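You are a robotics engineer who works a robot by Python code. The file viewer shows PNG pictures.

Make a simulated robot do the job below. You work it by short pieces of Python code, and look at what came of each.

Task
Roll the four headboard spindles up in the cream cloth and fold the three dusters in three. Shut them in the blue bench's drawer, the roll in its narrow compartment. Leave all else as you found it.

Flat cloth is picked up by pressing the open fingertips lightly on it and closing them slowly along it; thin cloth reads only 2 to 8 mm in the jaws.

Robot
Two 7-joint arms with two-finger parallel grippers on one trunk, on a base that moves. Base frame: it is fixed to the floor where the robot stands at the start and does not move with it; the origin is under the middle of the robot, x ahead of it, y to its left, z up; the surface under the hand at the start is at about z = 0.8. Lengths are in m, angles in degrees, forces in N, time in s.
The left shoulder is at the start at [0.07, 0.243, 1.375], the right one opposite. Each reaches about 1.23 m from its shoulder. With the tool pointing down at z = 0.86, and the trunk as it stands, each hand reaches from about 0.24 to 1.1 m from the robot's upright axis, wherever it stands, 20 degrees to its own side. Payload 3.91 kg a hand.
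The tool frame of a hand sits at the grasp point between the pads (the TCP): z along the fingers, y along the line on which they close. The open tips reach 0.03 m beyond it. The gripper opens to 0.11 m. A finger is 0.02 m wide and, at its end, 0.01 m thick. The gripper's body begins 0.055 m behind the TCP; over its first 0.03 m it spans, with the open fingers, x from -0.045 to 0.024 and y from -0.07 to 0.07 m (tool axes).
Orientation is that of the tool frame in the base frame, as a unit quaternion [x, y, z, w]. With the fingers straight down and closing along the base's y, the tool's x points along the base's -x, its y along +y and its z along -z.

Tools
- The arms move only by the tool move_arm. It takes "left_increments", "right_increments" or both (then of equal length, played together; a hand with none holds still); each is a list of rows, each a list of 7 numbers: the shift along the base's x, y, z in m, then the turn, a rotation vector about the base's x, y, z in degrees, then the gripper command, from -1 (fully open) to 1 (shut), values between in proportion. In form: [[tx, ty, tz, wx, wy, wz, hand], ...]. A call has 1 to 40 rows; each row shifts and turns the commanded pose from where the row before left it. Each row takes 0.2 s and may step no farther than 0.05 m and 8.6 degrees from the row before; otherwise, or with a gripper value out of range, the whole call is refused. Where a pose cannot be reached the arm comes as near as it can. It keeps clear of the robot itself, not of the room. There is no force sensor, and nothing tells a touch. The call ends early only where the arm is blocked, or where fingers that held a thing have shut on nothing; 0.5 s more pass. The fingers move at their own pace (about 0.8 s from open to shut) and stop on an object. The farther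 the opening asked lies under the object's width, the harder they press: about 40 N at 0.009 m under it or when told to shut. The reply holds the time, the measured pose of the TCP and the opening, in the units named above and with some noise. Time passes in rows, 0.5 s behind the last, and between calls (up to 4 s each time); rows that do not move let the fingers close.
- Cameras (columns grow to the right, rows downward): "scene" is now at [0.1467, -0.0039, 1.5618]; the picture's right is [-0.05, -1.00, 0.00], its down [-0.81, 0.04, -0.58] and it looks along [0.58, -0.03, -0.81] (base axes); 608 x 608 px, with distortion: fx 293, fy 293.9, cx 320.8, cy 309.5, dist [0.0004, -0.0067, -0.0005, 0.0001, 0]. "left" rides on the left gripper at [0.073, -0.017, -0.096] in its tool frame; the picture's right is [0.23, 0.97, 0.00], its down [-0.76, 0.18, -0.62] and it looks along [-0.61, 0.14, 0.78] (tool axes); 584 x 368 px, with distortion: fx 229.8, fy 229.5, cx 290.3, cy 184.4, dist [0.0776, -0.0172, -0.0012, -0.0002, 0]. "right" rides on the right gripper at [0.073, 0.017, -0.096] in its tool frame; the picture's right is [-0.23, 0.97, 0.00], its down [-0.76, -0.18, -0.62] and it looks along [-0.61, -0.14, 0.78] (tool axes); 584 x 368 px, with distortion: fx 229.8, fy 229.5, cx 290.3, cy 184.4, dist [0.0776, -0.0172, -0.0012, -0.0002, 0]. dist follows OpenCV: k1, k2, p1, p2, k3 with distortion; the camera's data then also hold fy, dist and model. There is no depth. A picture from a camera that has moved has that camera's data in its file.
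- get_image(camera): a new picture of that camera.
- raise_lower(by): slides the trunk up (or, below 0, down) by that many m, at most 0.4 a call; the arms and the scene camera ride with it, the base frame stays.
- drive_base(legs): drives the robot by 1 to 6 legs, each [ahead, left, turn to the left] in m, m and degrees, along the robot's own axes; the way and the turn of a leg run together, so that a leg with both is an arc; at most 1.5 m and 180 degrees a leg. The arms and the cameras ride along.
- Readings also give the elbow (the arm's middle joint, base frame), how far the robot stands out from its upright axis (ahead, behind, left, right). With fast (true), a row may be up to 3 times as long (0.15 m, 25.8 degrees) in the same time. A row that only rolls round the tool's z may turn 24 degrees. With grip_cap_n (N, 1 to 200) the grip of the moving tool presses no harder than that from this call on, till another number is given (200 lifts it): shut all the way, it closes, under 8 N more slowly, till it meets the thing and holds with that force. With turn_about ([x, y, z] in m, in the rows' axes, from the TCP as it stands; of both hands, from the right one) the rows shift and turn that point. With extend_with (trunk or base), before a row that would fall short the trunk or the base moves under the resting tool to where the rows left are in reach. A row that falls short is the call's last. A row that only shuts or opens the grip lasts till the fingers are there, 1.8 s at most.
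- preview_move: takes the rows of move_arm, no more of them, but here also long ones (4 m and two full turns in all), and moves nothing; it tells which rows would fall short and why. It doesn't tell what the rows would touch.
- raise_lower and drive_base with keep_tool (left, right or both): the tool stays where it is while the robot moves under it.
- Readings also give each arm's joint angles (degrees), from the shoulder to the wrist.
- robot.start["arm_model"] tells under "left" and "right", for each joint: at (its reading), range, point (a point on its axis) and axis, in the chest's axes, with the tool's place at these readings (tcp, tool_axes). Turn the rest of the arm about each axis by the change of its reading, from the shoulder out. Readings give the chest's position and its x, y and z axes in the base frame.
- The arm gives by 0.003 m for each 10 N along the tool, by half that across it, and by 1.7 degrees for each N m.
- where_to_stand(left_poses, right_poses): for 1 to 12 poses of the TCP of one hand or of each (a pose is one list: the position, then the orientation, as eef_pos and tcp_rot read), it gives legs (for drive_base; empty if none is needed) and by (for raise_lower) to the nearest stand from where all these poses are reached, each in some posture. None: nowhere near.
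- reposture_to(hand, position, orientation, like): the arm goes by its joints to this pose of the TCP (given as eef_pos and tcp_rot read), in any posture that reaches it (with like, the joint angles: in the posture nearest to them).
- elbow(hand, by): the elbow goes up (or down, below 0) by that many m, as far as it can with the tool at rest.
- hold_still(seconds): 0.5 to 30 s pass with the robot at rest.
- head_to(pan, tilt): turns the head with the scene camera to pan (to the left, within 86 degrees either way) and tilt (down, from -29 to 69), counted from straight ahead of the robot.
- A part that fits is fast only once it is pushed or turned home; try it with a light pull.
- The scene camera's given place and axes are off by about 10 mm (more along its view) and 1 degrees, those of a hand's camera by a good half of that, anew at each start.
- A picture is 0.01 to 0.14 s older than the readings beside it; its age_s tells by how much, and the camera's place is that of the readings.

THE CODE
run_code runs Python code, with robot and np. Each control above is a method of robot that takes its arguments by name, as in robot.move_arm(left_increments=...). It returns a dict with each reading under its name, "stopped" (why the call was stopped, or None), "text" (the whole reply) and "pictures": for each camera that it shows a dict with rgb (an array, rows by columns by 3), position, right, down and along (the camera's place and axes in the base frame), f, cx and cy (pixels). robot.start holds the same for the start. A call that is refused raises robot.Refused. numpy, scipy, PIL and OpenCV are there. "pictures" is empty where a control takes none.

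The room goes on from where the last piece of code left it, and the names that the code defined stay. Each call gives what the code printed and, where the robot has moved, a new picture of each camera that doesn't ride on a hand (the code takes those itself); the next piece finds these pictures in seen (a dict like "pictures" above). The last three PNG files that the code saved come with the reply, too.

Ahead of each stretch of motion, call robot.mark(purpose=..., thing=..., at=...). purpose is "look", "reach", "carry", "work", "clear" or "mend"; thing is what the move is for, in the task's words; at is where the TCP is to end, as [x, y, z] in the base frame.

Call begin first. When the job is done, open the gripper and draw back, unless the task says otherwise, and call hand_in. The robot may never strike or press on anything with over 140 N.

Request:
begin()

```text
The code runs in /workdir/runs/start0.
t: 0.0
left_eef_pos: [0.8382, 0.2921, 0.8724]
left_tcp_rot: [-0.001, 1.0, 0.0, 0.0]
left_width: 0.1099
left_joint angles: [33.7, 27.1, -29.7, 84.8, 38.1, -102.6, 24.2]
left_elbow: [0.369, 0.4719, 0.986]
right_eef_pos: [0.8149, -0.351, 0.932]
right_tcp_rot: [0.0, 1.0, -0.001, 0.0]
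right_width: 0.1099
right_joint angles: [28.2, 18.6, -8.3, 91.1, 22.6, -115.8, 9.1]
right_elbow: [0.345, -0.41, 0.94]
trunk travel left (down, up): [-0.82, 0.12]
robot x, y, heading: [0.0, -0.0021, -0.4]
stands out: [0.9, 0.27, 0.57, 0.49]
chest position: [0.013, 0.0002, 1.3745]
chest axes: [[1.0, 0.0, -0.0094], [0.0, 1.0, -0.0002], [0.0094, 0.0002, 1.0]]
head pan, tilt: [-2.9, 54.0]
at 0 s; pictures: scene
```

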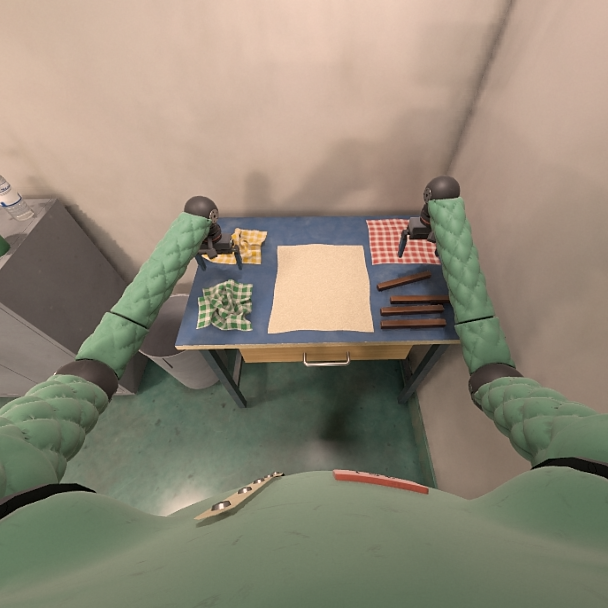

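```python
import cv2, json
from PIL import Image
print(robot.start.keys())
for k,v in robot.start.items():
    if k not in('pictures','text'): print(k,v)
print({k:(v if k!='rgb' else v.shape) for k,v in robot.start['pictures']['scene'].items()})
P={}
for c in ['scene','left','right']:
    r=robot.get_image(camera=c)
    P[c]=r['pictures'][c]
    print(c,{k:(v if k!='rgb' else v.shape) for k,v in P[c].items()})
im=Image.fromarray(P['scene']['rgb']).crop((160,180,480,400)).resize((1600,1100),Image.LANCZOS); im.save('s.png')
Image.fromarray(P['left']['rgb']).resize((1168,736),Image.LANCZOS).save('l.png')
Image.fromarray(P['right']['rgb']).resize((1168,736),Image.LANCZOS).save('r.png')
```

```text
dict_keys(['stopped', 'text', 't', 'left_eef_pos', 'left_tcp_rot', 'left_width', 'left_joint angles', 'left_elbow', 'right_eef_pos', 'right_tcp_rot', 'right_width', 'right_joint angles', 'right_elbow', 'trunk travel left (down, up)', 'robot x, y, heading', 'stands out', 'chest position', 'chest axes', 'head pan, tilt', 'pictures', 'arm_model'])
stopped None
t 0.0
left_eef_pos [0.8382, 0.2921, 0.8724]
left_tcp_rot [-0.001, 1.0, 0.0, 0.0]
left_width 0.1099
left_joint angles [33.7, 27.1, -29.7, 84.8, 38.1, -102.6, 24.2]
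left_elbow [0.369, 0.4719, 0.986]
right_eef_pos [0.8149, -0.351, 0.932]
right_tcp_rot [0.0, 1.0, -0.001, 0.0]
right_width 0.1099
right_joint angles [28.2, 18.6, -8.3, 91.1, 22.6, -115.8, 9.1]
right_elbow [0.345, -0.41, 0.94]
trunk travel left (down, up) [-0.82, 0.12]
robot x, y, heading [0.0, -0.0021, -0.4]
stands out [0.9, 0.27, 0.57, 0.49]
chest position [0.013, 0.0002, 1.3745]
chest axes [[1.0, 0.0, -0.0094], [0.0, 1.0, -0.0002], [0.0094, 0.0002, 1.0]]
head pan, tilt [-2.9, 54.0]
arm_model {'left': {'at': [33.75, 27.09, -29.68, 84.84, 38.12, -102.63, 24.15], 'range': [[-66.0, 170.0], [-23.0, 147.0], [-147.0, 147.0], [2.0, 144.0], [-164.0, 164.0], [-115.0, 115.0], [-172.0, 172.0]], 'point': [[0.057, 0.1557, 0.0013], [0.057, 0.2423, 0.0013], [0.1384, 0.3162, -0.118], [0.3596, 0.4722, -0.3852], [0.5169, 0.427, -0.3758], [0.8179, 0.2918, -0.2958], [0.8189, 0.2918, -0.3508]], 'axis': [[0.0, -1.0, -0.0002], [0.8262, -0.0001, 0.5633], [-0.5015, -0.4555, 0.7355], [-0.1862, -0.7734, -0.6059], [-0.8866, 0.3981, -0.2356], [-0.4079, -0.913, -0.0077], [-0.0191, 0.0001, 0.9998]], 'slides': [False, False, False, False, False, False, False], 'tcp': [0.8215, 0.2918, -0.4857], 'tool_axes': [[-0.9998, -0.0013, -0.0191], [-0.0013, 1.0, -0.0002], [0.0191, -0.0001, -0.9998]]}, 'right': {'at': [28.2, 18.63, -8.25, 91.13, 22.58, -115.84, 9.08], 'range': [[-66.0, 170.0], [-23.0, 147.0], [-147.0, 147.0], [2.0, 144.0], [-164.0, 164.0], [-115.0, 115.0], [-172.0, 172.0]], 'point': [[0.057, -0.1561, 0.0013], [0.057, -0.2427, 0.0013], [0.1309, -0.2945, -0.1335], [0.3364, -0.4104, -0.4319], [0.4947, -0.3994, -0.3902], [0.7936, -0.3511, -0.2368], [0.7946, -0.3512, -0.2918]], 'axis': [[0.0, -1.0, -0.0002], [-0.8768, 0.0001, -0.4808], [0.4556, -0.3193, -0.8309], [-0.0261, -0.9378, 0.3461], [0.8806, 0.1422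, 0.452], [0.1575, -0.9875, 0.0039], [0.0183, -0.001, -0.9998]], 'slides': [False, False, False, False, False, False, False], 'tcp': [0.7971, -0.3513, -0.4268], 'tool_axes': [[-0.9998, 0.0003, -0.0183], [0.0003, 1.0, -0.001], [0.0183, -0.001, -0.9998]]}}
{'position': array([ 0.1467, -0.0039,  1.5618]), 'right': array([-5.000e-02, -9.988e-01,  6.000e-04]), 'down': array([-0.8131,  0.0403, -0.5807]), 'along': array([ 0.58  , -0.0295, -0.8141]), 'f': 293.0, 'cx': 320.8, 'cy': 309.5, 'fy': 293.9, 'dist': array([ 0.0004, -0.0067, -0.0005,  0.0001,  0.    ]), 'model': 'radial', 'age_s': 0.034, 'rgb': (608, 608, 3)}
scene {'position': array([ 0.1467, -0.0039,  1.5618]), 'right': array([-5.000e-02, -9.988e-01,  6.000e-04]), 'down': array([-0.8131,  0.0403, -0.5807]), 'along': array([ 0.58  , -0.0295, -0.8141]), 'f': 293.0, 'cx': 320.8, 'cy': 309.5, 'fy': 293.9, 'dist': array([ 0.0004, -0.0067, -0.0005,  0.0001,  0.    ]), 'model': 'radial', 'age_s': 0.034, 'rgb': (608, 608, 3)}
left {'position': array([0.766 , 0.2749, 0.9678]), 'right': array([-0.2282,  0.9737, -0.0011]), 'down': array([0.7617, 0.1791, 0.6228]), 'along': array([ 0.6065,  0.1412, -0.7824]), 'f': 229.8, 'cx': 290.3, 'cy': 184.4, 'fy': 229.5, 'dist': array([ 0.0776, -0.0172, -0.0012, -0.0002,  0.    ]), 'model': 'radial', 'age_s': 0.053, 'rgb': (368, 584, 3)}
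right {'position': array([ 0.7431, -0.334 ,  1.0284]), 'right': array([ 0.2278,  0.9737, -0.0023]), 'down': array([ 0.7622, -0.1768,  0.6227]), 'along': array([ 0.6059, -0.1436, -0.7824]), 'f': 229.8, 'cx': 290.3, 'cy': 184.4, 'fy': 229.5, 'dist': array([ 0.0776, -0.0172, -0.0012, -0.0002,  0.    ]), 'model': 'radial', 'age_s': 0.029, 'rgb': (368, 584, 3)}
at 0 s; pictures: s.png, l.png, r.png
```

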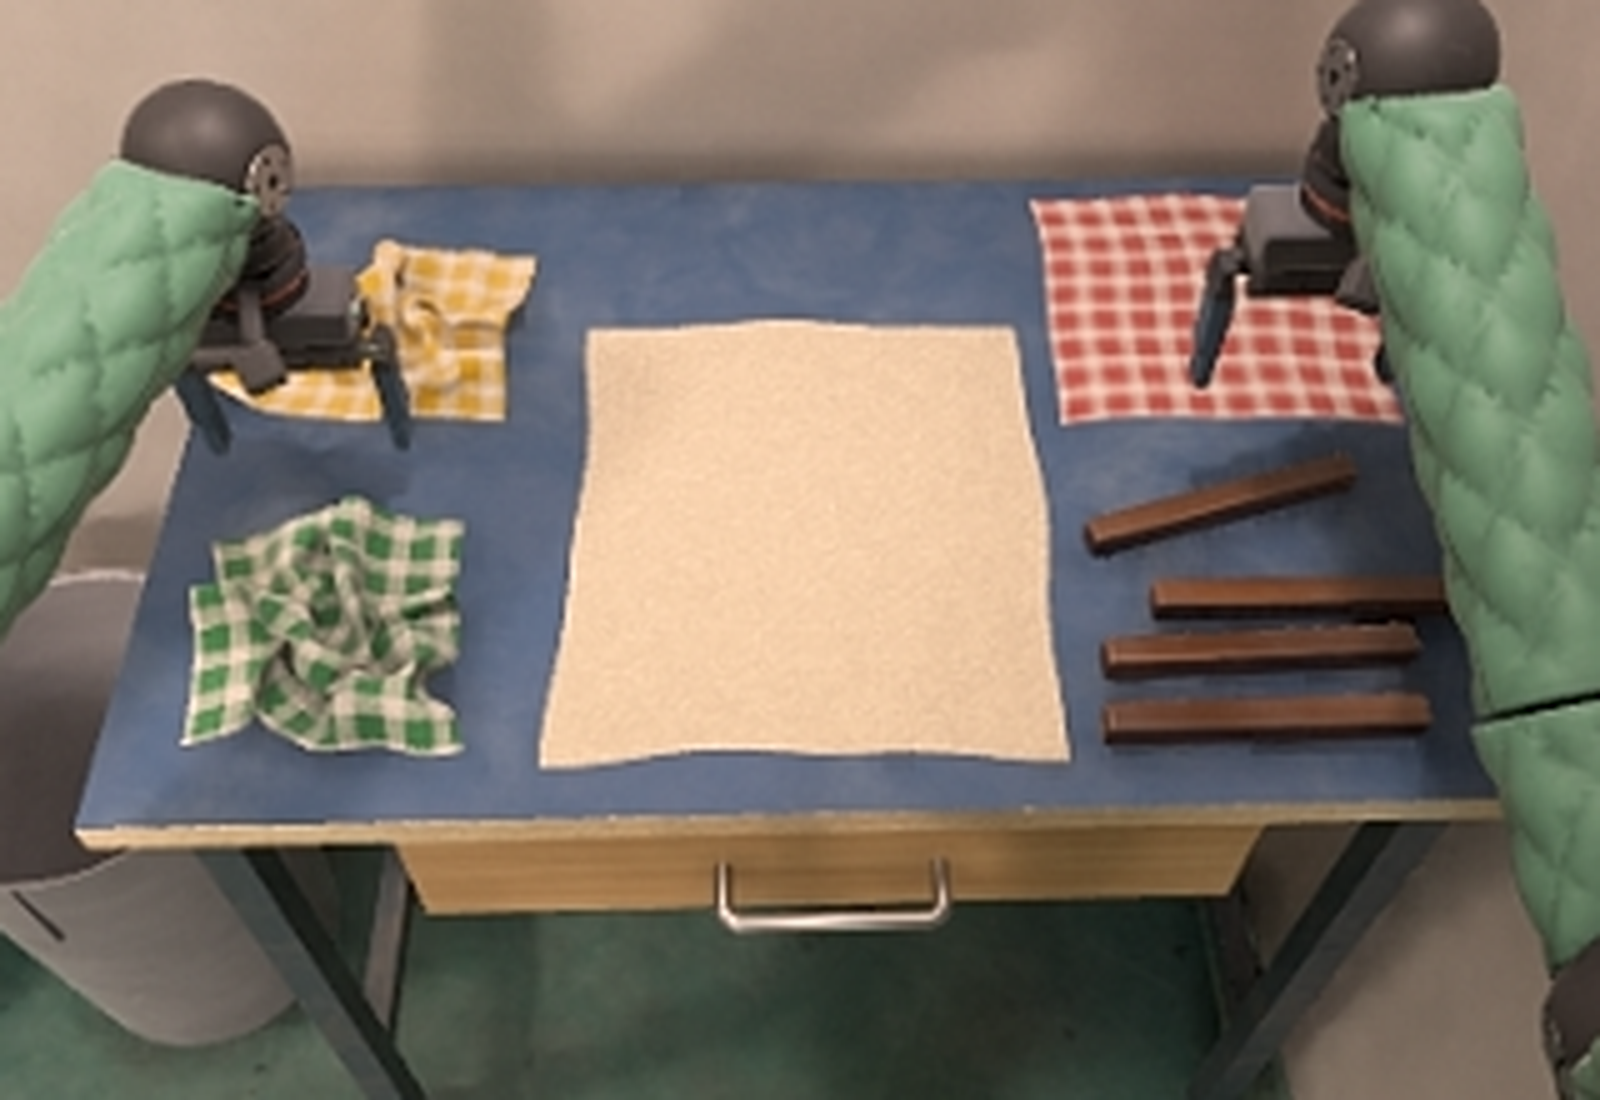

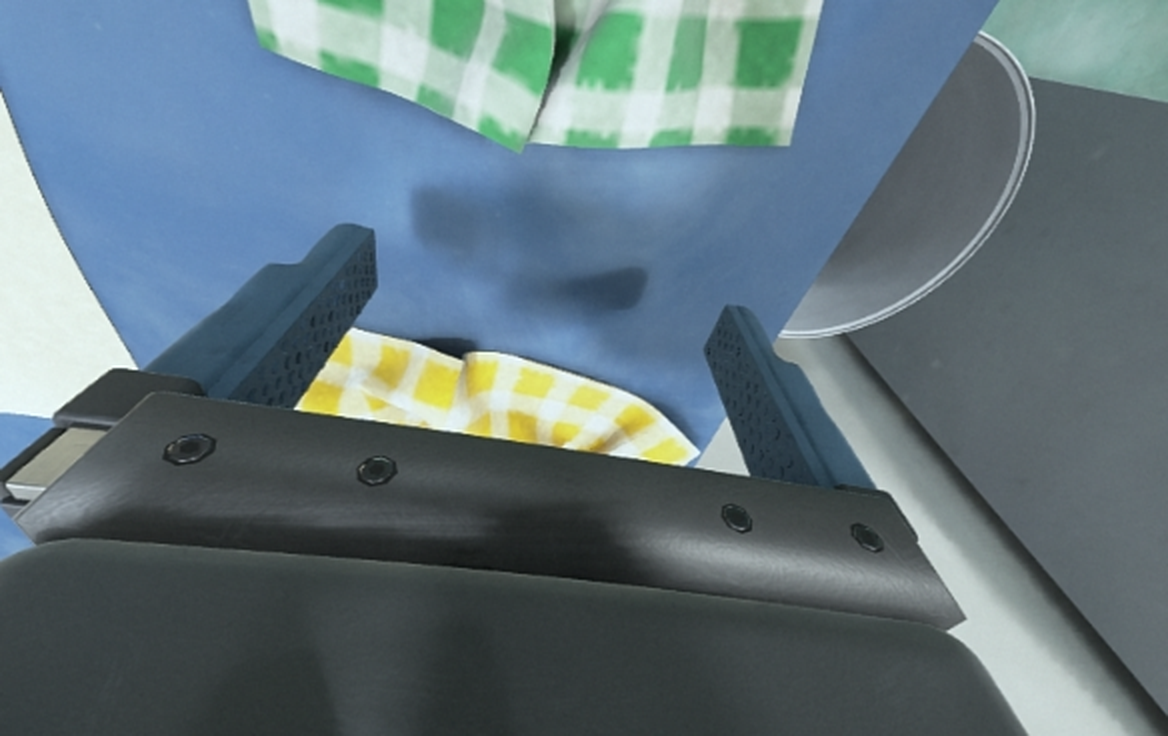

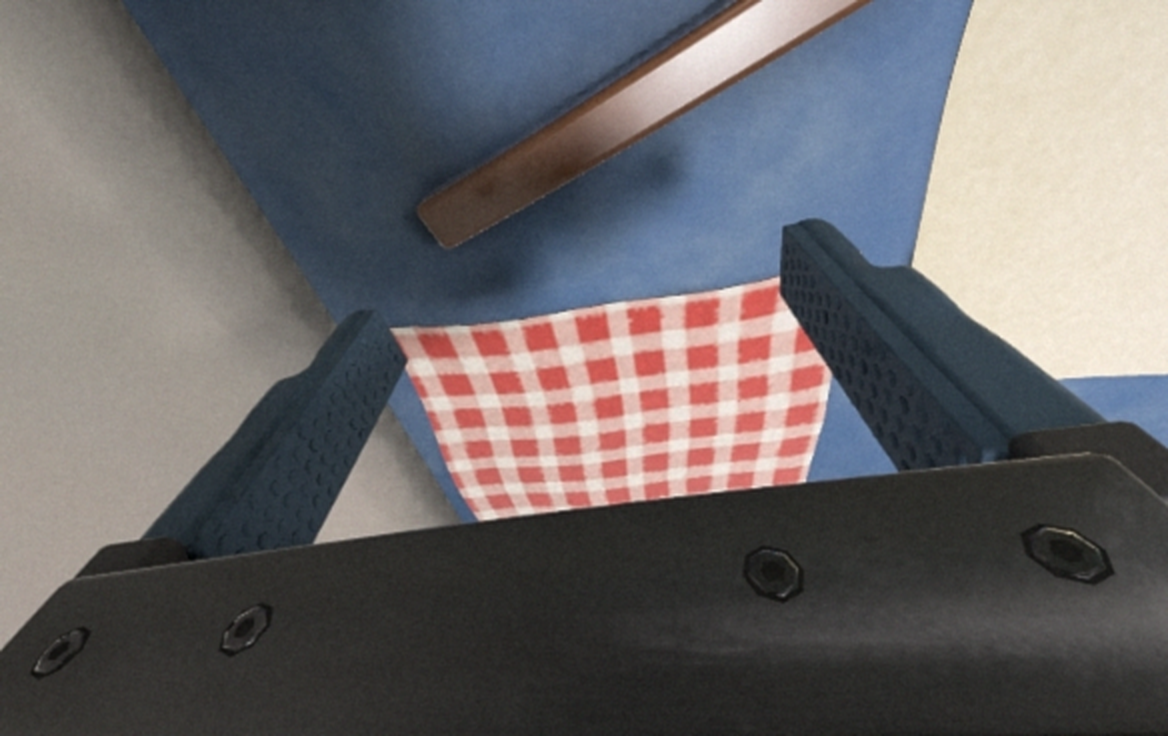

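```python
from scipy.spatial.transform import Rotation as Rot
def KD(p):
    return np.array([[p['f'],0,p['cx']],[0,p.get('fy',p['f']),p['cy']],[0,0,1.]]), np.array(p['dist'],float)
def Rm(p): return np.array([p['right'],p['down'],p['along']])
def ray(p,uv):
    K,D=KD(p)
    n=cv2.undistortPointsIter(np.array(uv,float).reshape(-1,1,2),K,D,None,None,(cv2.TERM_CRITERIA_COUNT|cv2.TERM_CRITERIA_EPS,100,1e-9)).reshape(-1,2)
    d=np.c_[n,np.ones(len(n))]@Rm(p)
    return d/np.linalg.norm(d,axis=1)[:,None]
def bp(p,uv,z):
    d=ray(p,uv); t=(z-p['position'][2])/d[:,2]
    return p['position']+d*t[:,None]
def proj(p,X):
    X=np.array(X,float).reshape(-1,3)
    c=(X-p['position'])@Rm(p).T
    K,D=KD(p)
    x=c[:,0]/c[:,2]; y=c[:,1]/c[:,2]; r2=x*x+y*y
    rad=1+D[0]*r2+D[1]*r2**2+D[4]*r2**3
    xd=x*rad+2*D[2]*x*y+D[3]*(r2+2*x*x); yd=y*rad+D[2]*(r2+2*y*y)+2*D[3]*x*y
    uv=np.c_[K[0,0]*xd+K[0,2],K[1,1]*yd+K[1,2]]
    uv[(c[:,2]<=0.01)|(r2>3.2)]=-1e4
    return uv
def tri(obs):
    A=np.zeros((3,3));b=np.zeros(3)
    L=[]
    for p,uv in obs:
        d=ray(p,[uv])[0]; M=np.eye(3)-np.outer(d,d); A+=M;b+=M@p['position'];L.append((M,p['position']))
    X=np.linalg.solve(A,b)
    return X,[float(np.linalg.norm(M@(X-o))) for M,o in L]
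def ortho(p,z,xr=(0.5,1.15),yr=(-0.58,0.52),res=0.0008,grid=0.05,name=None):
    xs=np.arange(xr[1],xr[0],-res); ys=np.arange(yr[1],yr[0],-res)
    Y,X=np.meshgrid(ys,xs)
    uv=proj(p,np.c_[X.ravel(),Y.ravel(),np.full(X.size,z)]).astype(np.float32)
    im=cv2.remap(p['rgb'],uv[:,0].reshape(X.shape),uv[:,1].reshape(X.shape),cv2.INTER_CUBIC)
    im=np.ascontiguousarray(im)
    if grid:
        ov=im.copy()
        for x in np.arange(np.ceil(xr[0]/grid)*grid,xr[1],grid):
            r=int(round((xr[1]-x)/res)); cv2.line(ov,(0,r),(im.shape[1],r),(0,255,255),1)
        for y in np.arange(np.ceil(yr[0]/grid)*grid,yr[1],grid):
            c=int(round((yr[1]-y)/res)); cv2.line(ov,(c,0),(c,im.shape[0]),(0,255,255),1)
        im=cv2.addWeighted(ov,0.35,im,0.65,0)
        for x in np.arange(np.ceil(xr[0]/grid)*grid,xr[1],grid):
            r=int(round((xr[1]-x)/res)); cv2.putText(im,'%.2f'%x,(2,r-2),0,0.45,(255,255,0),1,cv2.LINE_AA)
        for y in np.arange(np.ceil(yr[0]/grid)*grid,yr[1],grid):
            c=int(round((yr[1]-y)/res)); cv2.putText(im,'%.2f'%y,(c+1,12),0,0.45,(255,255,0),1,cv2.LINE_AA)
    if name: Image.fromarray(im).save(name)
    return im
def S(u,v): return (160+(u+.5)/5-.5,180+(v+.5)/5-.5)
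def H(u,v): return ((u+.5)/2-.5,(v+.5)/2-.5)
print('green corner',tri([(P['scene'],S(214,546)),(P['left'],H(790,147))]))
print('green corner2',tri([(P['scene'],S(465,522)),(P['left'],H(260,46))]))
print('red corner',tri([(P['scene'],S(1062,423)),(P['right'],H(790,277))]))
print('red corner',tri([(P['scene'],S(1403,423)),(P['right'],H(392,327))]))
print('spindle end',tri([(P['scene'],S(1352,460)),(P['right'],H(445,247))]))
print('cream corner',tri([(P['scene'],S(588,329)),(P['left'],H(50,417))]))
ortho(P['scene'],0.8,name='o.png');
ortho(P['left'],0.8,name='ol.png');
ortho(P['right'],0.8,name='or.png');
```

```text
green corner (array([0.78854557, 0.35406498, 0.80482909]), [0.004919708402151825, 0.0049197084021518405])
green corner2 (array([0.79912533, 0.19258799, 0.80925758]), [8.5209346432344e-05, 8.520934643234345e-05])
red corner (array([ 0.91008096, -0.23640432,  0.76304613]), [0.003548330707928321, 0.0035483307079284517])
red corner (array([ 0.85658639, -0.46518425,  0.81259728]), [0.002949886091642453, 0.002949886091642362])
spindle end (array([ 0.81997074, -0.41773792,  0.81486909]), [0.002410201870727301, 0.0024102018707272826])
cream corner (array([0.94084004, 0.11073372, 0.83977281]), [0.005962883270526065, 0.005962883270526009])
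at 0 s; pictures: o.png, ol.png, or.png
```

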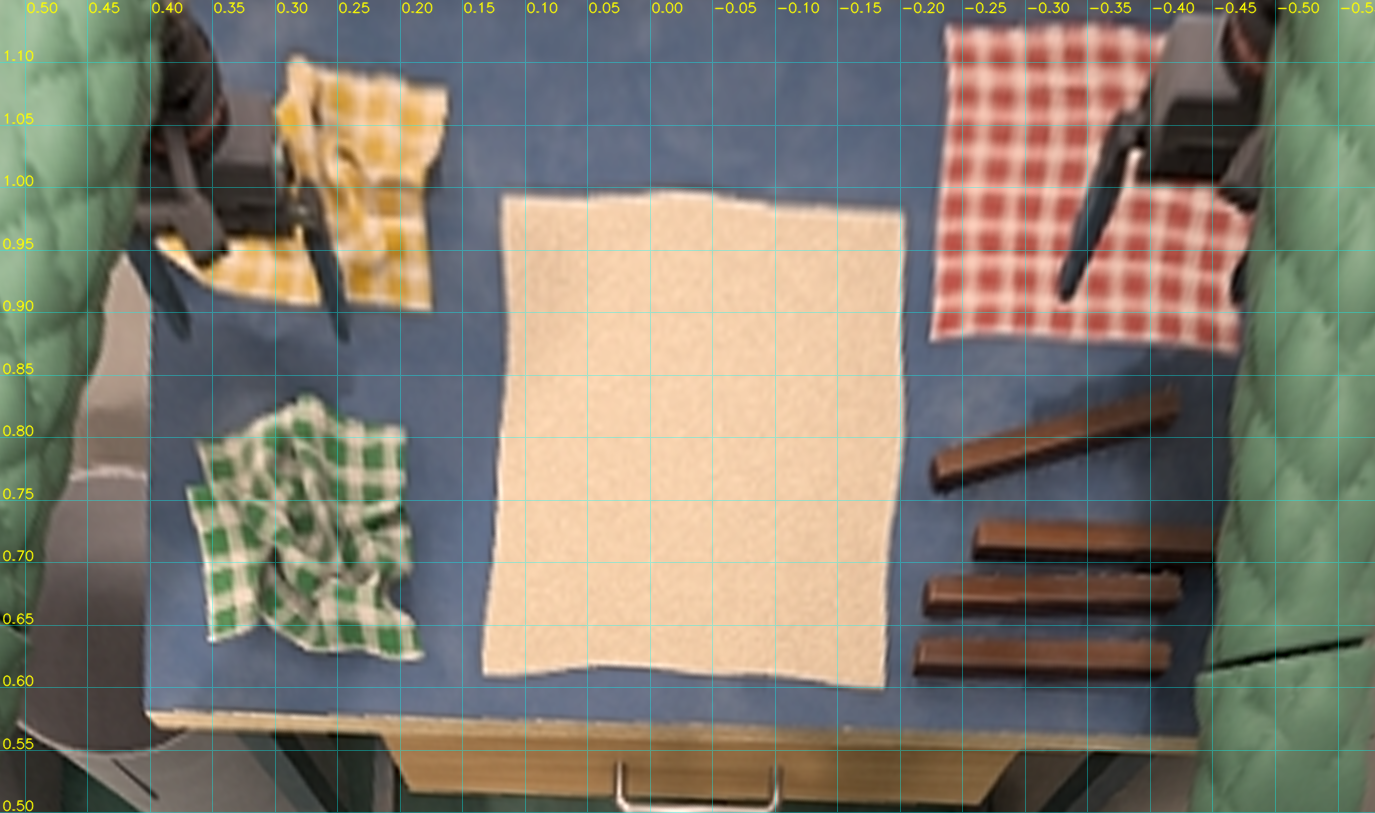

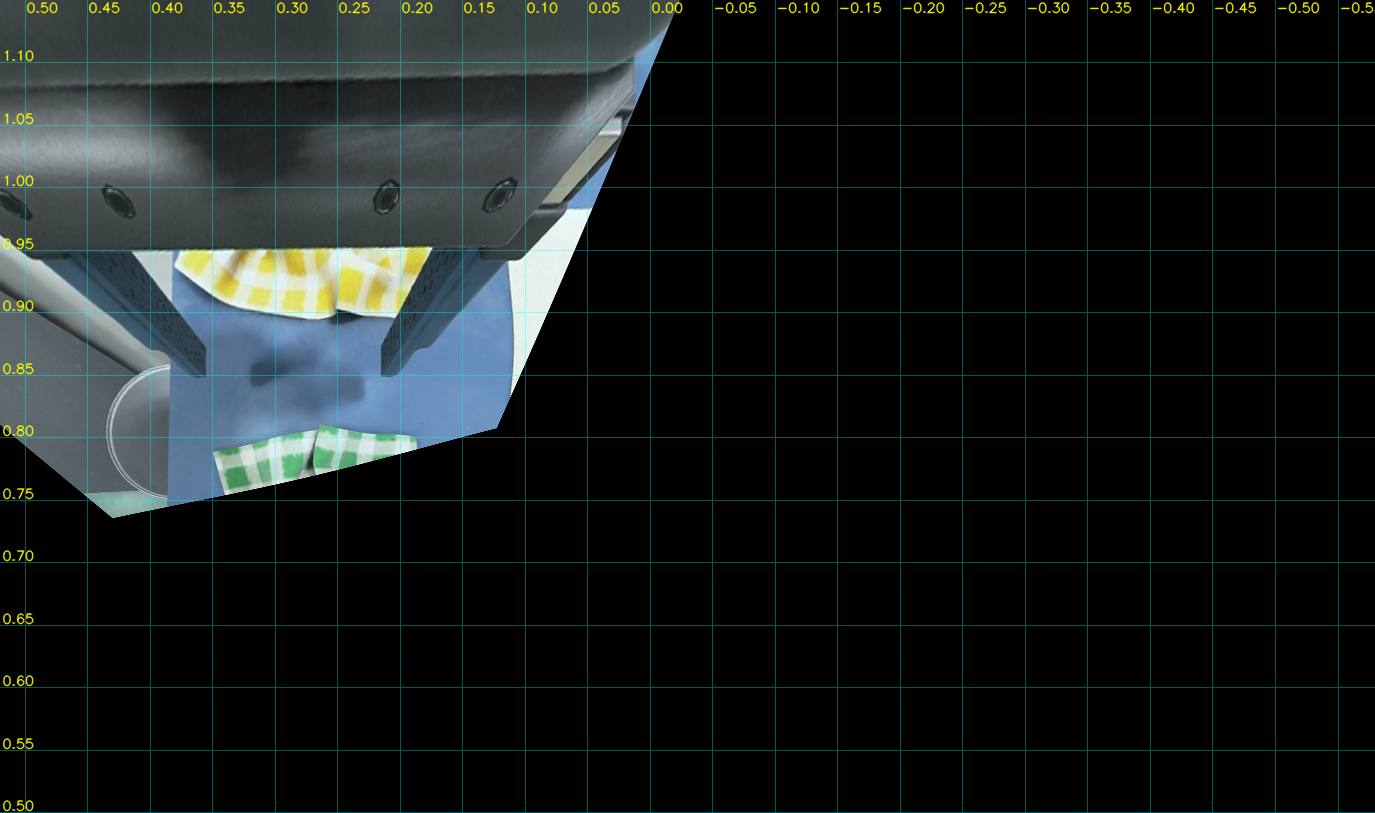

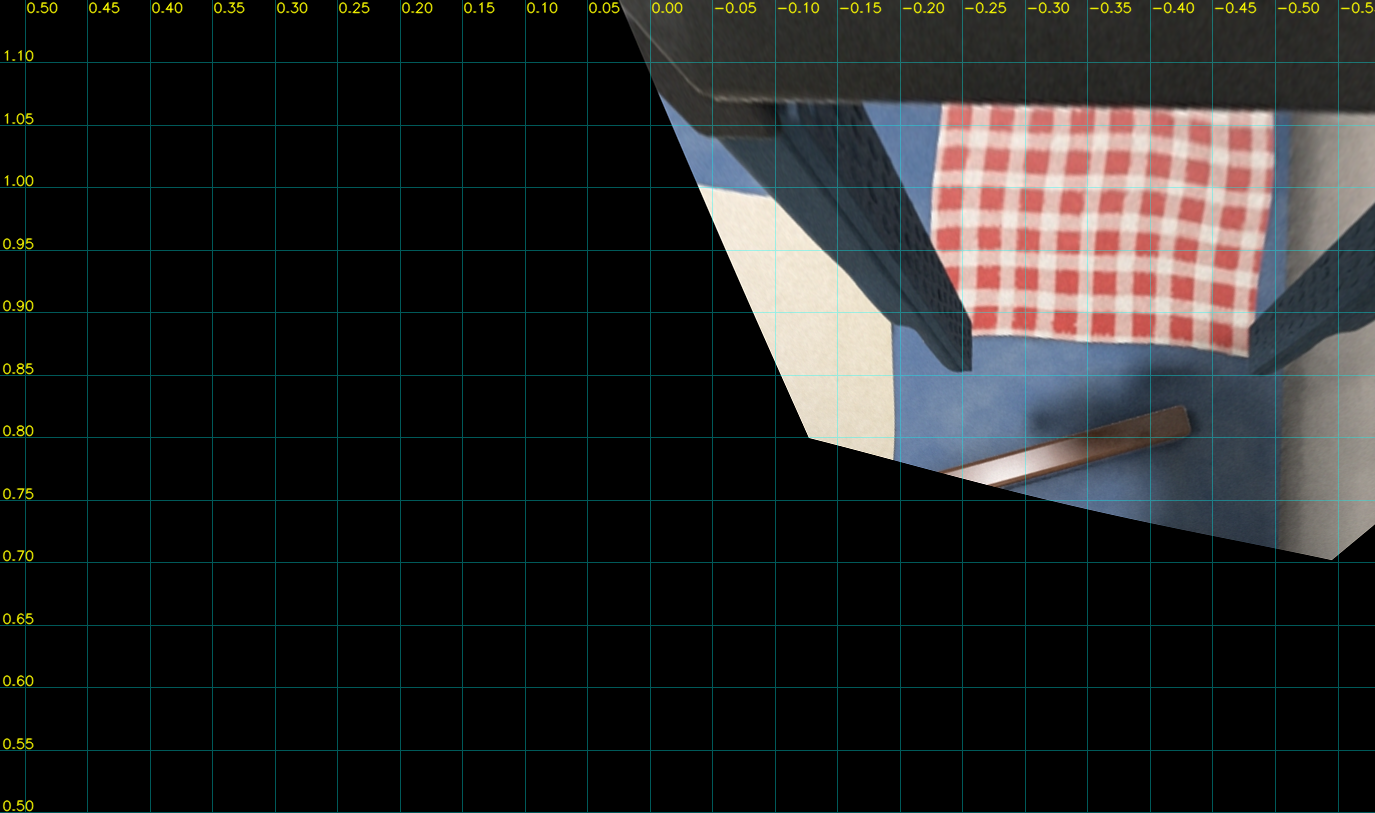

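```python
import time
def avg(c,n=6):
    ps=[robot.get_image(camera=c)['pictures'][c] for _ in range(n)]
    p=dict(ps[-1]); p['rgb']=np.mean([q['rgb'].astype(float) for q in ps],0).round().astype(np.uint8)
    for k in('position','right','down','along'): p[k]=np.mean([q[k] for q in ps],0)
    return p
s0=avg('scene',8)
Image.fromarray(s0['rgb']).crop((330,250,530,500)).resize((1000,1250),Image.LANCZOS).save('a.png')
Image.fromarray(s0['rgb']).crop((190,215,290,345)).resize((1000,1300),Image.BICUBIC).save('b.png')
print('wall foot',bp(s0,[(417,400),(438,485)],0))
print('wall corner',ray(s0,[(512,5),(447,172)]))
for nm,uv in dict(postL=S(722,862),postR=S(940,858),barL=S(735,922),barR=S(935,918),botL=S(425,912),botR=S(1230,895),edgeL=S(78,828),edgeLb=S(85,848),legLfoot=(244,406),legRfoot=(402,403)).items():
    d=ray(s0,[uv])[0]
    print(nm,[np.round(s0['position']+d*(x-s0['position'][0])/d[0],3) for x in(0.54,0.56,0.58,0.6)])
print(bp(s0,[(244,406),(402,403)],0))
print(bp(s0,[S(78,828),S(1495,800),S(300,187),S(1240,180)],0.8))
```

```text
wall foot [[ 0.63907663 -0.54681596  0.        ]
 [ 0.2451045  -0.54940282  0.        ]]
wall corner [[ 0.87880198 -0.45971952 -0.12792591]
 [ 0.79219152 -0.40390455 -0.4574863 ]]
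postL [array([0.54 , 0.025, 0.803]), array([0.56 , 0.026, 0.764]), array([0.58 , 0.027, 0.725]), array([0.6  , 0.029, 0.687])]
postR [array([ 0.54 , -0.102,  0.795]), array([ 0.56 , -0.107,  0.756]), array([ 0.58 , -0.112,  0.717]), array([ 0.6  , -0.117,  0.678])]
barL [array([0.54 , 0.02 , 0.722]), array([0.56 , 0.021, 0.679]), array([0.58 , 0.023, 0.636]), array([0.6  , 0.024, 0.594])]
barR [array([ 0.54 , -0.105,  0.714]), array([ 0.56 , -0.11 ,  0.671]), array([ 0.58 , -0.116,  0.628]), array([ 0.6  , -0.121,  0.585])]
botL [array([0.54 , 0.205, 0.755]), array([0.56 , 0.215, 0.714]), array([0.58 , 0.226, 0.673]), array([0.6  , 0.237, 0.632])]
botR [array([ 0.54 , -0.289,  0.728]), array([ 0.56 , -0.304,  0.685]), array([ 0.58 , -0.318,  0.643]), array([ 0.6  , -0.333,  0.601])]
edgeL [array([0.54 , 0.363, 0.874]), array([0.56 , 0.382, 0.839]), array([0.58 , 0.4  , 0.804]), array([0.6  , 0.419, 0.769])]
edgeLb [array([0.54 , 0.368, 0.852]), array([0.56 , 0.387, 0.816]), array([0.58 , 0.406, 0.78 ]), array([0.6  , 0.425, 0.743])]
legLfoot [array([0.54 , 0.293, 0.349]), array([0.56 , 0.308, 0.287]), array([0.58 , 0.323, 0.226]), array([0.6  , 0.338, 0.164])]
legRfoot [array([ 0.54 , -0.38 ,  0.283]), array([ 0.56 , -0.399,  0.218]), array([ 0.58 , -0.418,  0.153]), array([ 0.6  , -0.437,  0.088])]
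[[ 0.65316185  0.37789286  0.        ]
 [ 0.62719456 -0.46294015  0.        ]]
[[ 0.58217517  0.40241027  0.8       ]
 [ 0.55935042 -0.43585177  0.8       ]
 [ 1.17563316  0.36133494  0.8       ]
 [ 1.14650772 -0.41381166  0.8       ]]
at 0 s; pictures: a.png, b.png
```

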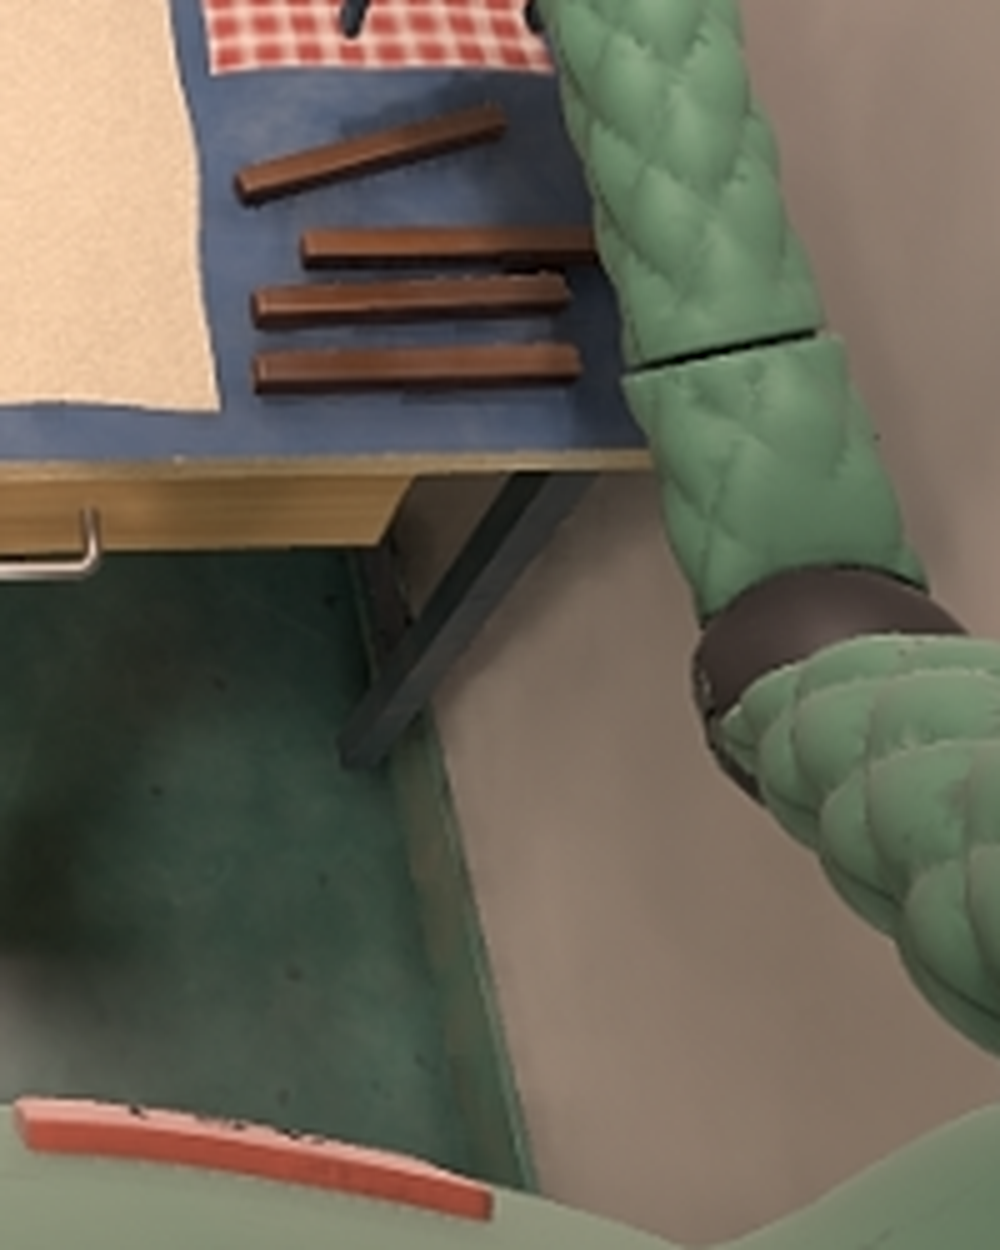

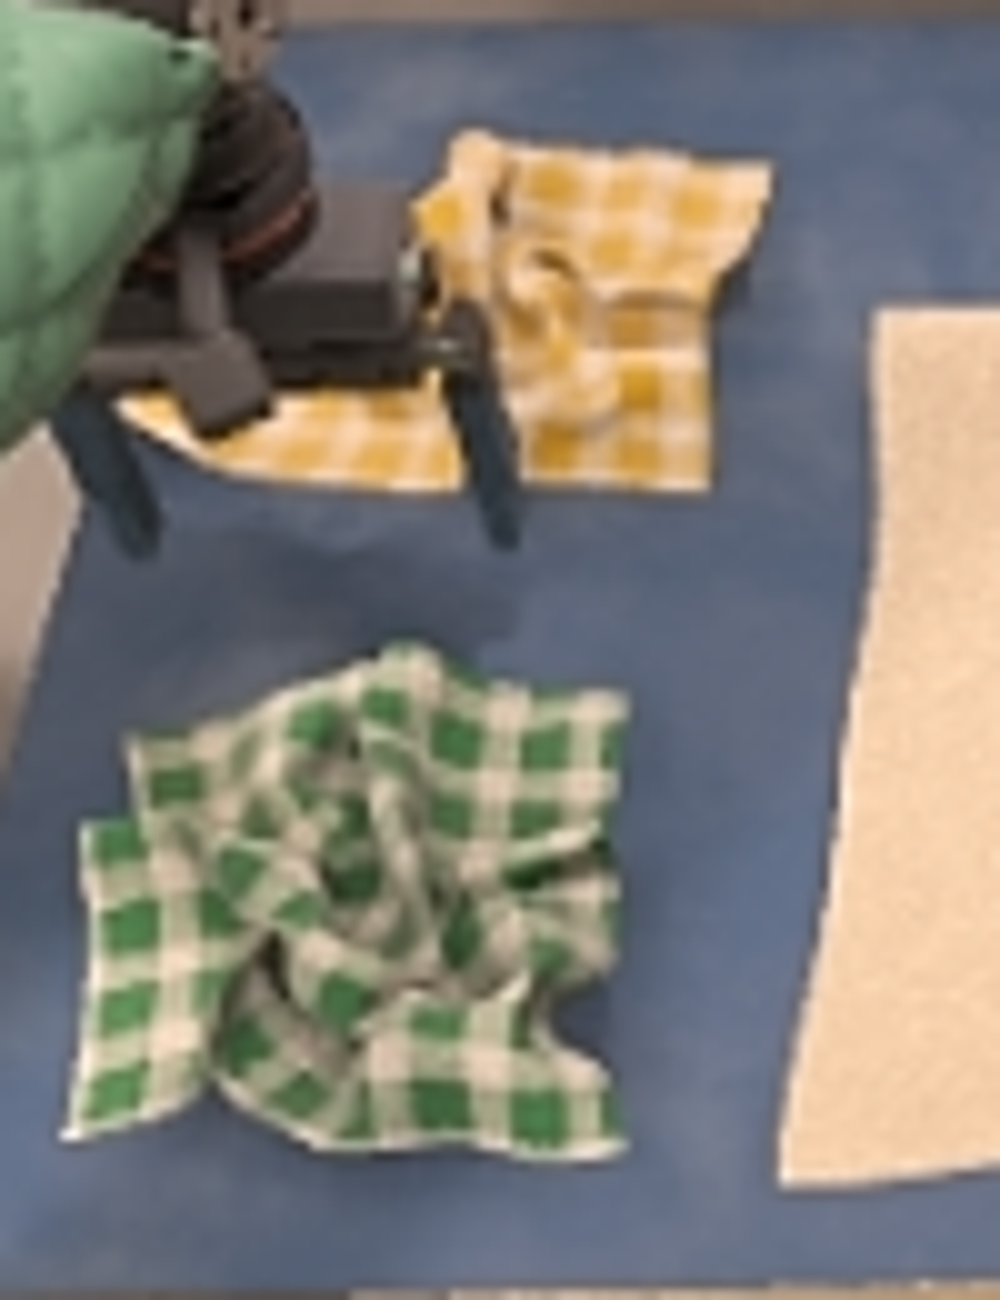

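```python
print('cabinet foot',bp(s0,[(138,393),(30,398)],0))
for z in(0.8,0.9,1.0): print('cab top',z,bp(s0,[(57,199),(0,268)],z))
r=robot.preview_move(right_increments=[[-0.19,0.03,-0.03,0,0,90,-0.3]])
print(r)
r=robot.preview_move(left_increments=[[-0.19,-0.2,0.03,0,0,-90,-0.3]])
print(r)
import inspect
print([m for m in dir(robot) if not m.startswith('_')])
AM=robot.start['arm_model']
def fk(side,q):
    m=AM[side]; pts=np.array(m['point'],float); ax=np.array(m['axis'],float)
    R=np.eye(3); t=np.zeros(3); out=[]
    for i in range(7):
        out.append(R@pts[i]+t)
        Ri=Rot.from_rotvec(ax[i]/np.linalg.norm(ax[i])*np.radians(q[i]-m['at'][i])).as_matrix()
        t=R@(pts[i]-Ri@pts[i])+t; R=R@Ri
    return R@np.array(m['tcp'])+t, R@np.array(m['tool_axes']).T, np.array(out)
for s in('left','right'):
    p,R,o=fk(s,AM[s]['at']); print(p,np.linalg.norm(o[3]-o[1]),np.linalg.norm(o[5]-o[3]),np.linalg.norm(p-o[5]))
```

```text
cabinet foot [[0.75181665 0.96236403 0.        ]
 [0.74971718 1.54362282 0.        ]]
cab top 0.8 [[1.33966528 1.09617777 0.8       ]
 [0.92769089 1.10861953 0.8       ]]
cab top 0.9 [[1.18306706 0.95177271 0.9       ]
 [0.82517174 0.96258126 0.9       ]]
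cab top 1.0 [[1.02646883 0.80736765 1.        ]
 [0.72265259 0.81654299 1.        ]]
{'stopped': None, 'text': 'every row is in reach', 'every row is in reach': '', 'pictures': {}}
{'stopped': None, 'text': 'every row is in reach', 'every row is in reach': '', 'pictures': {}}
['Refused', 'start']
[ 0.8215  0.2918 -0.4857] 0.5420359951147157 0.5005750792838173 0.18993412015749042
[ 0.7971 -0.3513 -0.4268] 0.5420792285266057 0.500611965498229 0.19003233935306907
at 0 s; pictures: scene
```

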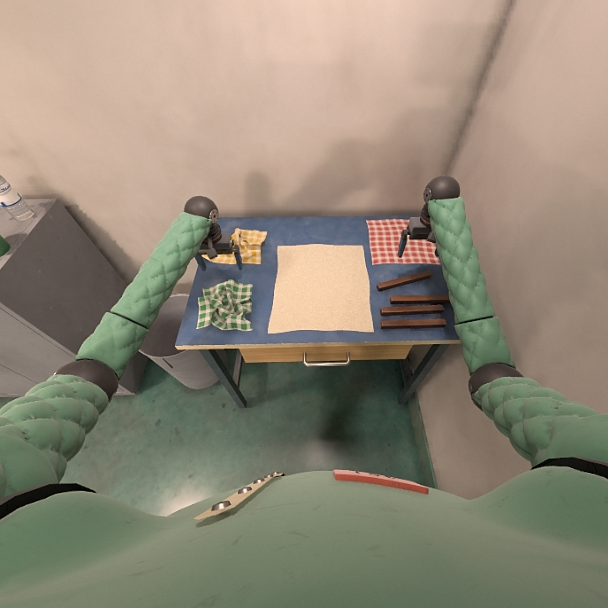

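```python
from scipy.optimize import least_squares
R0=Rot.from_quat([0,1,0,0])
def ori(yaw=0,pitch=0,roll=0):
    # yaw about Z; then lean: pitch>0 fingers point ahead (+x); roll>0 fingers point left (+y)
    return Rot.from_euler('x',roll,degrees=True)*Rot.from_euler('y',-pitch,degrees=True)*Rot.from_euler('z',yaw,degrees=True)*R0
print(ori(90,30).as_matrix().round(2), ori(0,0,30).as_matrix().round(2))
def ikfam(side,p,R,chest,q3s=np.arange(-100,41,10)):
    m=AM[side]; rg=np.array(m['range']); out=[]
    pc=np.array(p)-chest; Rt=R.as_matrix()
    q=np.array(m['at'],float)
    for q3 in q3s:
        def f(x):
            qq=np.r_[x[:2],q3,x[2:]]; pp,RR,_=fk(side,qq)
            return np.r_[pp-pc,0.3*Rot.from_matrix(RR@Rt.T+0).as_rotvec()]
        best=None
        for q7 in(-80,0,80):
            x0=np.array([30,25,85,25,-90,q7],float); lo=np.delete(rg[:,0],2); hi=np.delete(rg[:,1],2)
            s=least_squares(f,x0,bounds=(lo,hi),x_scale=30,max_nfev=60)
            if best is None or s.cost<best.cost: best=s
            if best.cost<1e-7: break
        if best.cost<1e-6:
            qq=np.r_[best.x[:2],q3,best.x[2:]]; out.append((qq.round(0),(fk(side,qq)[2][3]+chest).round(2)))
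    return out
for ch in([0.013,0.15,1.455],):
  for p,R in[([0.62,-0.32,0.83],ori(90)),([0.62,-0.32,0.92],ori(90)),([0.75,-0.03,0.92],ori(90)),([0.97,-0.17,0.83],ori(90)),([0.4,-0.17,0.9],ori(90))]:
    print(p)
    for q,e in ikfam('right',p,R,np.array(ch),np.arange(-60,41,20)): print('   ',q,e)
```

```text
[[-0.   -0.87  0.5 ]
 [-1.    0.    0.  ]
 [-0.   -0.5  -0.87]] [[-1.    0.    0.  ]
 [ 0.    0.87  0.5 ]
 [ 0.    0.5  -0.87]]
[0.62, -0.32, 0.83]
    [ 29.  62. -60.  98.  60. -69. -55.] [ 0.22 -0.55  1.22]
    [ 15.  56. -40.  98.  54. -77. -61.] [ 0.18 -0.53  1.15]
    [  5.  45. -20.  98.  44. -87. -70.] [ 0.14 -0.47  1.07]
    [  1.  27.   0.  98.  27. -99. -86.] [ 0.12 -0.34  0.97]
    [   5.    5.   20.   98.    3. -105. -110.] [ 0.16 -0.15  0.92]
    [  15.  -12.   40.   98.  -20. -102. -132.] [0.24 0.   0.95]
[0.62, -0.32, 0.92]
    [ 33.  67. -60. 106.  64. -74. -53.] [ 0.22 -0.58  1.27]
    [ 19.  62. -40. 106.  59. -81. -57.] [ 0.19 -0.56  1.2 ]
    [  8.  51. -20. 106.  50. -93. -65.] [ 0.15 -0.5   1.11]
    [   3.   31.    0.  106.   32. -107.  -82.] [ 0.14 -0.37  1.  ]
    [   7.    6.   20.  106.    3. -115. -109.] [ 0.18 -0.16  0.93]
    [  19.  -13.   40.  106.  -24. -111. -135.] [0.27 0.01 0.96]
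[0.75, -0.03, 0.92]
    [ 42.  35. -60.  94.  53. -90. -42.] [ 0.39 -0.38  1.13]
    [  30.   27.  -40.   94.   39. -101.  -52.] [ 0.34 -0.32  1.04]
    [  21.   12.  -20.   94.   19. -110.  -68.] [ 0.3  -0.2   0.98]
    [  18.   -7.    0.   94.   -7. -112.  -90.] [ 0.27 -0.03  0.96]
[0.97, -0.17, 0.83]
    [ 54.  21. -60.  40.  57. -74. -76.] [ 0.5  -0.26  1.17]
    [ 49.  17. -40.  40.  40. -80. -80.] [ 0.49 -0.23  1.14]
    [ 46.  11. -20.  40.  22. -83. -86.] [ 0.48 -0.19  1.11]
    [ 44.   5.   0.  40.   3. -85. -94.] [ 0.48 -0.14  1.1 ]
    [  46.   -2.   20.   40.  -16.  -84. -101.] [ 0.48 -0.09  1.11]
    [  49.   -8.   40.   40.  -34.  -81. -108.] [ 0.5  -0.04  1.13]
[0.4, -0.17, 0.9]
    [ 15.  68. -60. 131.  44. -76. -28.] [ 0.15 -0.58  1.23]
    [ -1.  62. -40. 131.  42. -83. -35.] [ 0.09 -0.56  1.18]
    [-15.  48. -20. 131.  36. -94. -49.] [ 0.01 -0.48  1.09]
    [ -21.   19.    0.  131.   19. -109.  -77.] [-0.07 -0.27  0.96]
    [ -15.  -16.   20.  131.  -10. -112. -117.] [-0.03  0.04  0.94]
at 0 s; pictures: none, as the robot has not moved
```

```python
from scipy.spatial.transform import Slerp
from scipy.interpolate import PchipInterpolator
LAST=[robot.start]
CMD={}
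def sync(r,sides=('left','right')):
    for s in sides:
        w=CMD[s][2] if s in CMD else 0.11
        CMD[s]=[np.array(r[s+'_eef_pos'],float),Rot.from_quat(r[s+'_tcp_rot']),w]
def show(r):
    LAST[0]=r
    print('t',r['t'],'stopped',r['stopped'],'base',r.get('robot x, y, heading'),'chest',r.get('chest position'))
    for s in('left','right'):
        if s+'_eef_pos' not in r: continue
        p=np.array(r[s+'_eef_pos']); R=Rot.from_quat(r[s+'_tcp_rot'])
        e=(p-CMD[s][0])*1000; a=np.degrees((R*CMD[s][1].inv()).as_rotvec())
        print(' ',s,p,'err mm',e.round(1),'deg',a.round(1),'w',r[s+'_width'],'elbow',r.get(s+'_elbow'),'q',r.get(s+'_joint angles'))
def G(w): return float(np.clip(1-2*w/0.11,-1,1))
def plan(L=None,R=None,v=0.035,wmax=7.5,n=None):
    """L,R: lists of (pos,Rot,width) (None keeps). Smooth path through them; shared timing. v, n may be lists per leg."""
    W={s:w for s,w in(('left',L),('right',R)) if w}
    K=len(next(iter(W.values()))); full={}
    for s,w in W.items():
        assert len(w)==K
        cur=list(CMD[s]); f=[tuple(cur)]
        for k in w:
            k=list(k)+[None]*(3-len(k))
            cur=[np.array(k[0],float) if k[0] is not None else cur[0],k[1] if k[1] is not None else cur[1],k[2] if k[2] is not None else cur[2]]
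            f.append(tuple(cur))
        full[s]=f
    vs=list(v) if np.ndim(v) else [v]*K
    ns=[]
    for i in range(K):
        m=1
        for f in full.values():
            m=max(m,np.linalg.norm(f[i+1][0]-f[i][0])/vs[i],np.degrees((f[i+1][1]*f[i][1].inv()).magnitude())/wmax)
        ns.append(int(np.ceil(m-1e-6)) if not(n and n[i]) else n[i])
    while True:
        T=np.r_[0,np.cumsum(ns)]; t=np.arange(T[-1]+1); out={}; bad=None
        for s,f in full.items():
            p=PchipInterpolator(T,np.array([k[0] for k in f]))(t) if K>1 else np.linspace(f[0][0],f[1][0],len(t))
            Rs=Slerp(T,Rot.concatenate([k[1] for k in f]))(t)
            w=np.interp(t,T,[k[2] for k in f])
            dp=np.diff(p,axis=0); dw=np.degrees((Rs[1:]*Rs[:-1].inv()).as_rotvec())
            rows=np.c_[dp,dw,[G(x) for x in w[1:]]]
            b=np.where((np.linalg.norm(dp,axis=1)>0.0495)|(np.linalg.norm(dw,axis=1)>8.5))[0]
            if len(b): bad=b[0]
            out[s]=(rows,p[1:],Rs[1:],w[1:])
        if bad is None: return out
        ns[np.searchsorted(T,bad,side='right')-1]+=1
def prev(pl):
    N=len(next(iter(pl.values()))[0])
    kw={s+'_increments':pl[s][0][:40].tolist() for s in pl}
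    print(N,'rows:',robot.preview_move(**kw)['text'])
def run(pl,check=True,**opt):
    N=len(next(iter(pl.values()))[0])
    for a in range(0,N,40):
        kw={s+'_increments':pl[s][0][a:a+40].tolist() for s in pl}
        if check:
            tx=robot.preview_move(**kw)['text']
            if 'every row is in reach' not in tx: raise RuntimeError(tx)
        r=robot.move_arm(**kw,**opt)
        b=min(a+40,N)-1
        for s in pl: CMD[s]=[pl[s][1][b].copy(),pl[s][2][b],pl[s][3][b]]
        if r['stopped']:
            show(r); print(r['text']); raise RuntimeError('stopped: %s'%r['stopped'])
    show(r); return r
def go(L=None,R=None,v=0.035,n=None,wmax=7.5,**opt): return run(plan(L,R,v,wmax,n),**opt)
def img(c):
    return robot.get_image(camera=c)['pictures'][c]
def save(p,name,k=2,rot=False,crop=None):
    im=Image.fromarray(p['rgb'])
    if crop: im=im.crop(crop)
    im=im.resize((int(im.width*k),int(im.height*k)),Image.LANCZOS)
    if rot: im=im.rotate(rot,expand=True)
    im.save(name)
l0=avg('left',3); r0=avg('right',3)
sync(robot.start)
robot.mark(purpose='reach',thing='headboard spindles',at=[0.815,-0.21,1.01])
r=robot.raise_lower(by=0.08); sync(r); show(r)
r=robot.drive_base(legs=[[0,0.14,0]]); sync(r); show(r); print(r['text'])
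s1=avg('scene',8); l1=avg('left',3); r1=avg('right',3)
ortho(s1,0.8,xr=(0.45,1.2),name='o.png'); save(l1,'l.png',rot=180); save(r1,'r.png',rot=180)
```

```text
t 1.5 stopped None base [0.0, -0.0021, -0.4] chest [0.0134, 0.0001, 1.4544]
  left [0.8382 0.2918 0.952 ] err mm [0. 0. 0.] deg [0. 0. 0.] w 0.1099 elbow [0.369, 0.472, 1.065] q [33.7, 27.0, -29.7, 84.8, 38.1, -102.7, 24.1]
  right [ 0.8147 -0.3514  1.0115] err mm [0. 0. 0.] deg [0. 0. 0.] w 0.1099 elbow [0.345, -0.411, 1.019] q [28.1, 18.7, -8.3, 91.1, 22.6, -115.9, 9.1]
t 3.5 stopped None base [0.0027, 0.14, 0.1] chest [0.0138, 0.1426, 1.4545]
  left [0.8381 0.4344 0.9521] err mm [0. 0. 0.] deg [0. 0. 0.] w 0.1099 elbow [0.368, 0.613, 1.066] q [33.7, 27.1, -29.6, 84.9, 38.1, -102.7, 24.2]
  right [ 0.8151 -0.2084  1.0124] err mm [0. 0. 0.] deg [0. 0. 0.] w 0.1099 elbow [0.345, -0.269, 1.019] q [28.2, 18.6, -8.3, 91.2, 22.6, -115.9, 9.1]
t: 3.5
left_eef_pos: [0.8381, 0.4344, 0.9521]
left_tcp_rot: [-0.001, 1.0, -0.001, -0.001]
left_width: 0.1099
left_joint angles: [33.7, 27.1, -29.6, 84.9, 38.1, -102.7, 24.2]
left_elbow: [0.368, 0.613, 1.066]
right_eef_pos: [0.8151, -0.2084, 1.0124]
right_tcp_rot: [0.0, 1.0, -0.002, -0.001]
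right_width: 0.1099
right_joint angles: [28.2, 18.6, -8.3, 91.2, 22.6, -115.9, 9.1]
right_elbow: [0.345, -0.269, 1.019]
trunk travel left (down, up): [-0.9, 0.04]
robot x, y, heading: [0.0027, 0.14, 0.1]
stands out: [0.9, 0.27, 0.57, 0.49]
chest position: [0.0138, 0.1426, 1.4545]
chest axes: [[1.0, 0.0004, -0.0095], [-0.0004, 1.0, -0.0013], [0.0095, 0.0013, 1.0]]
head pan, tilt: [-2.9, 54.0]
at 4 s; pictures: scene, o.png, l.png, r.png
```

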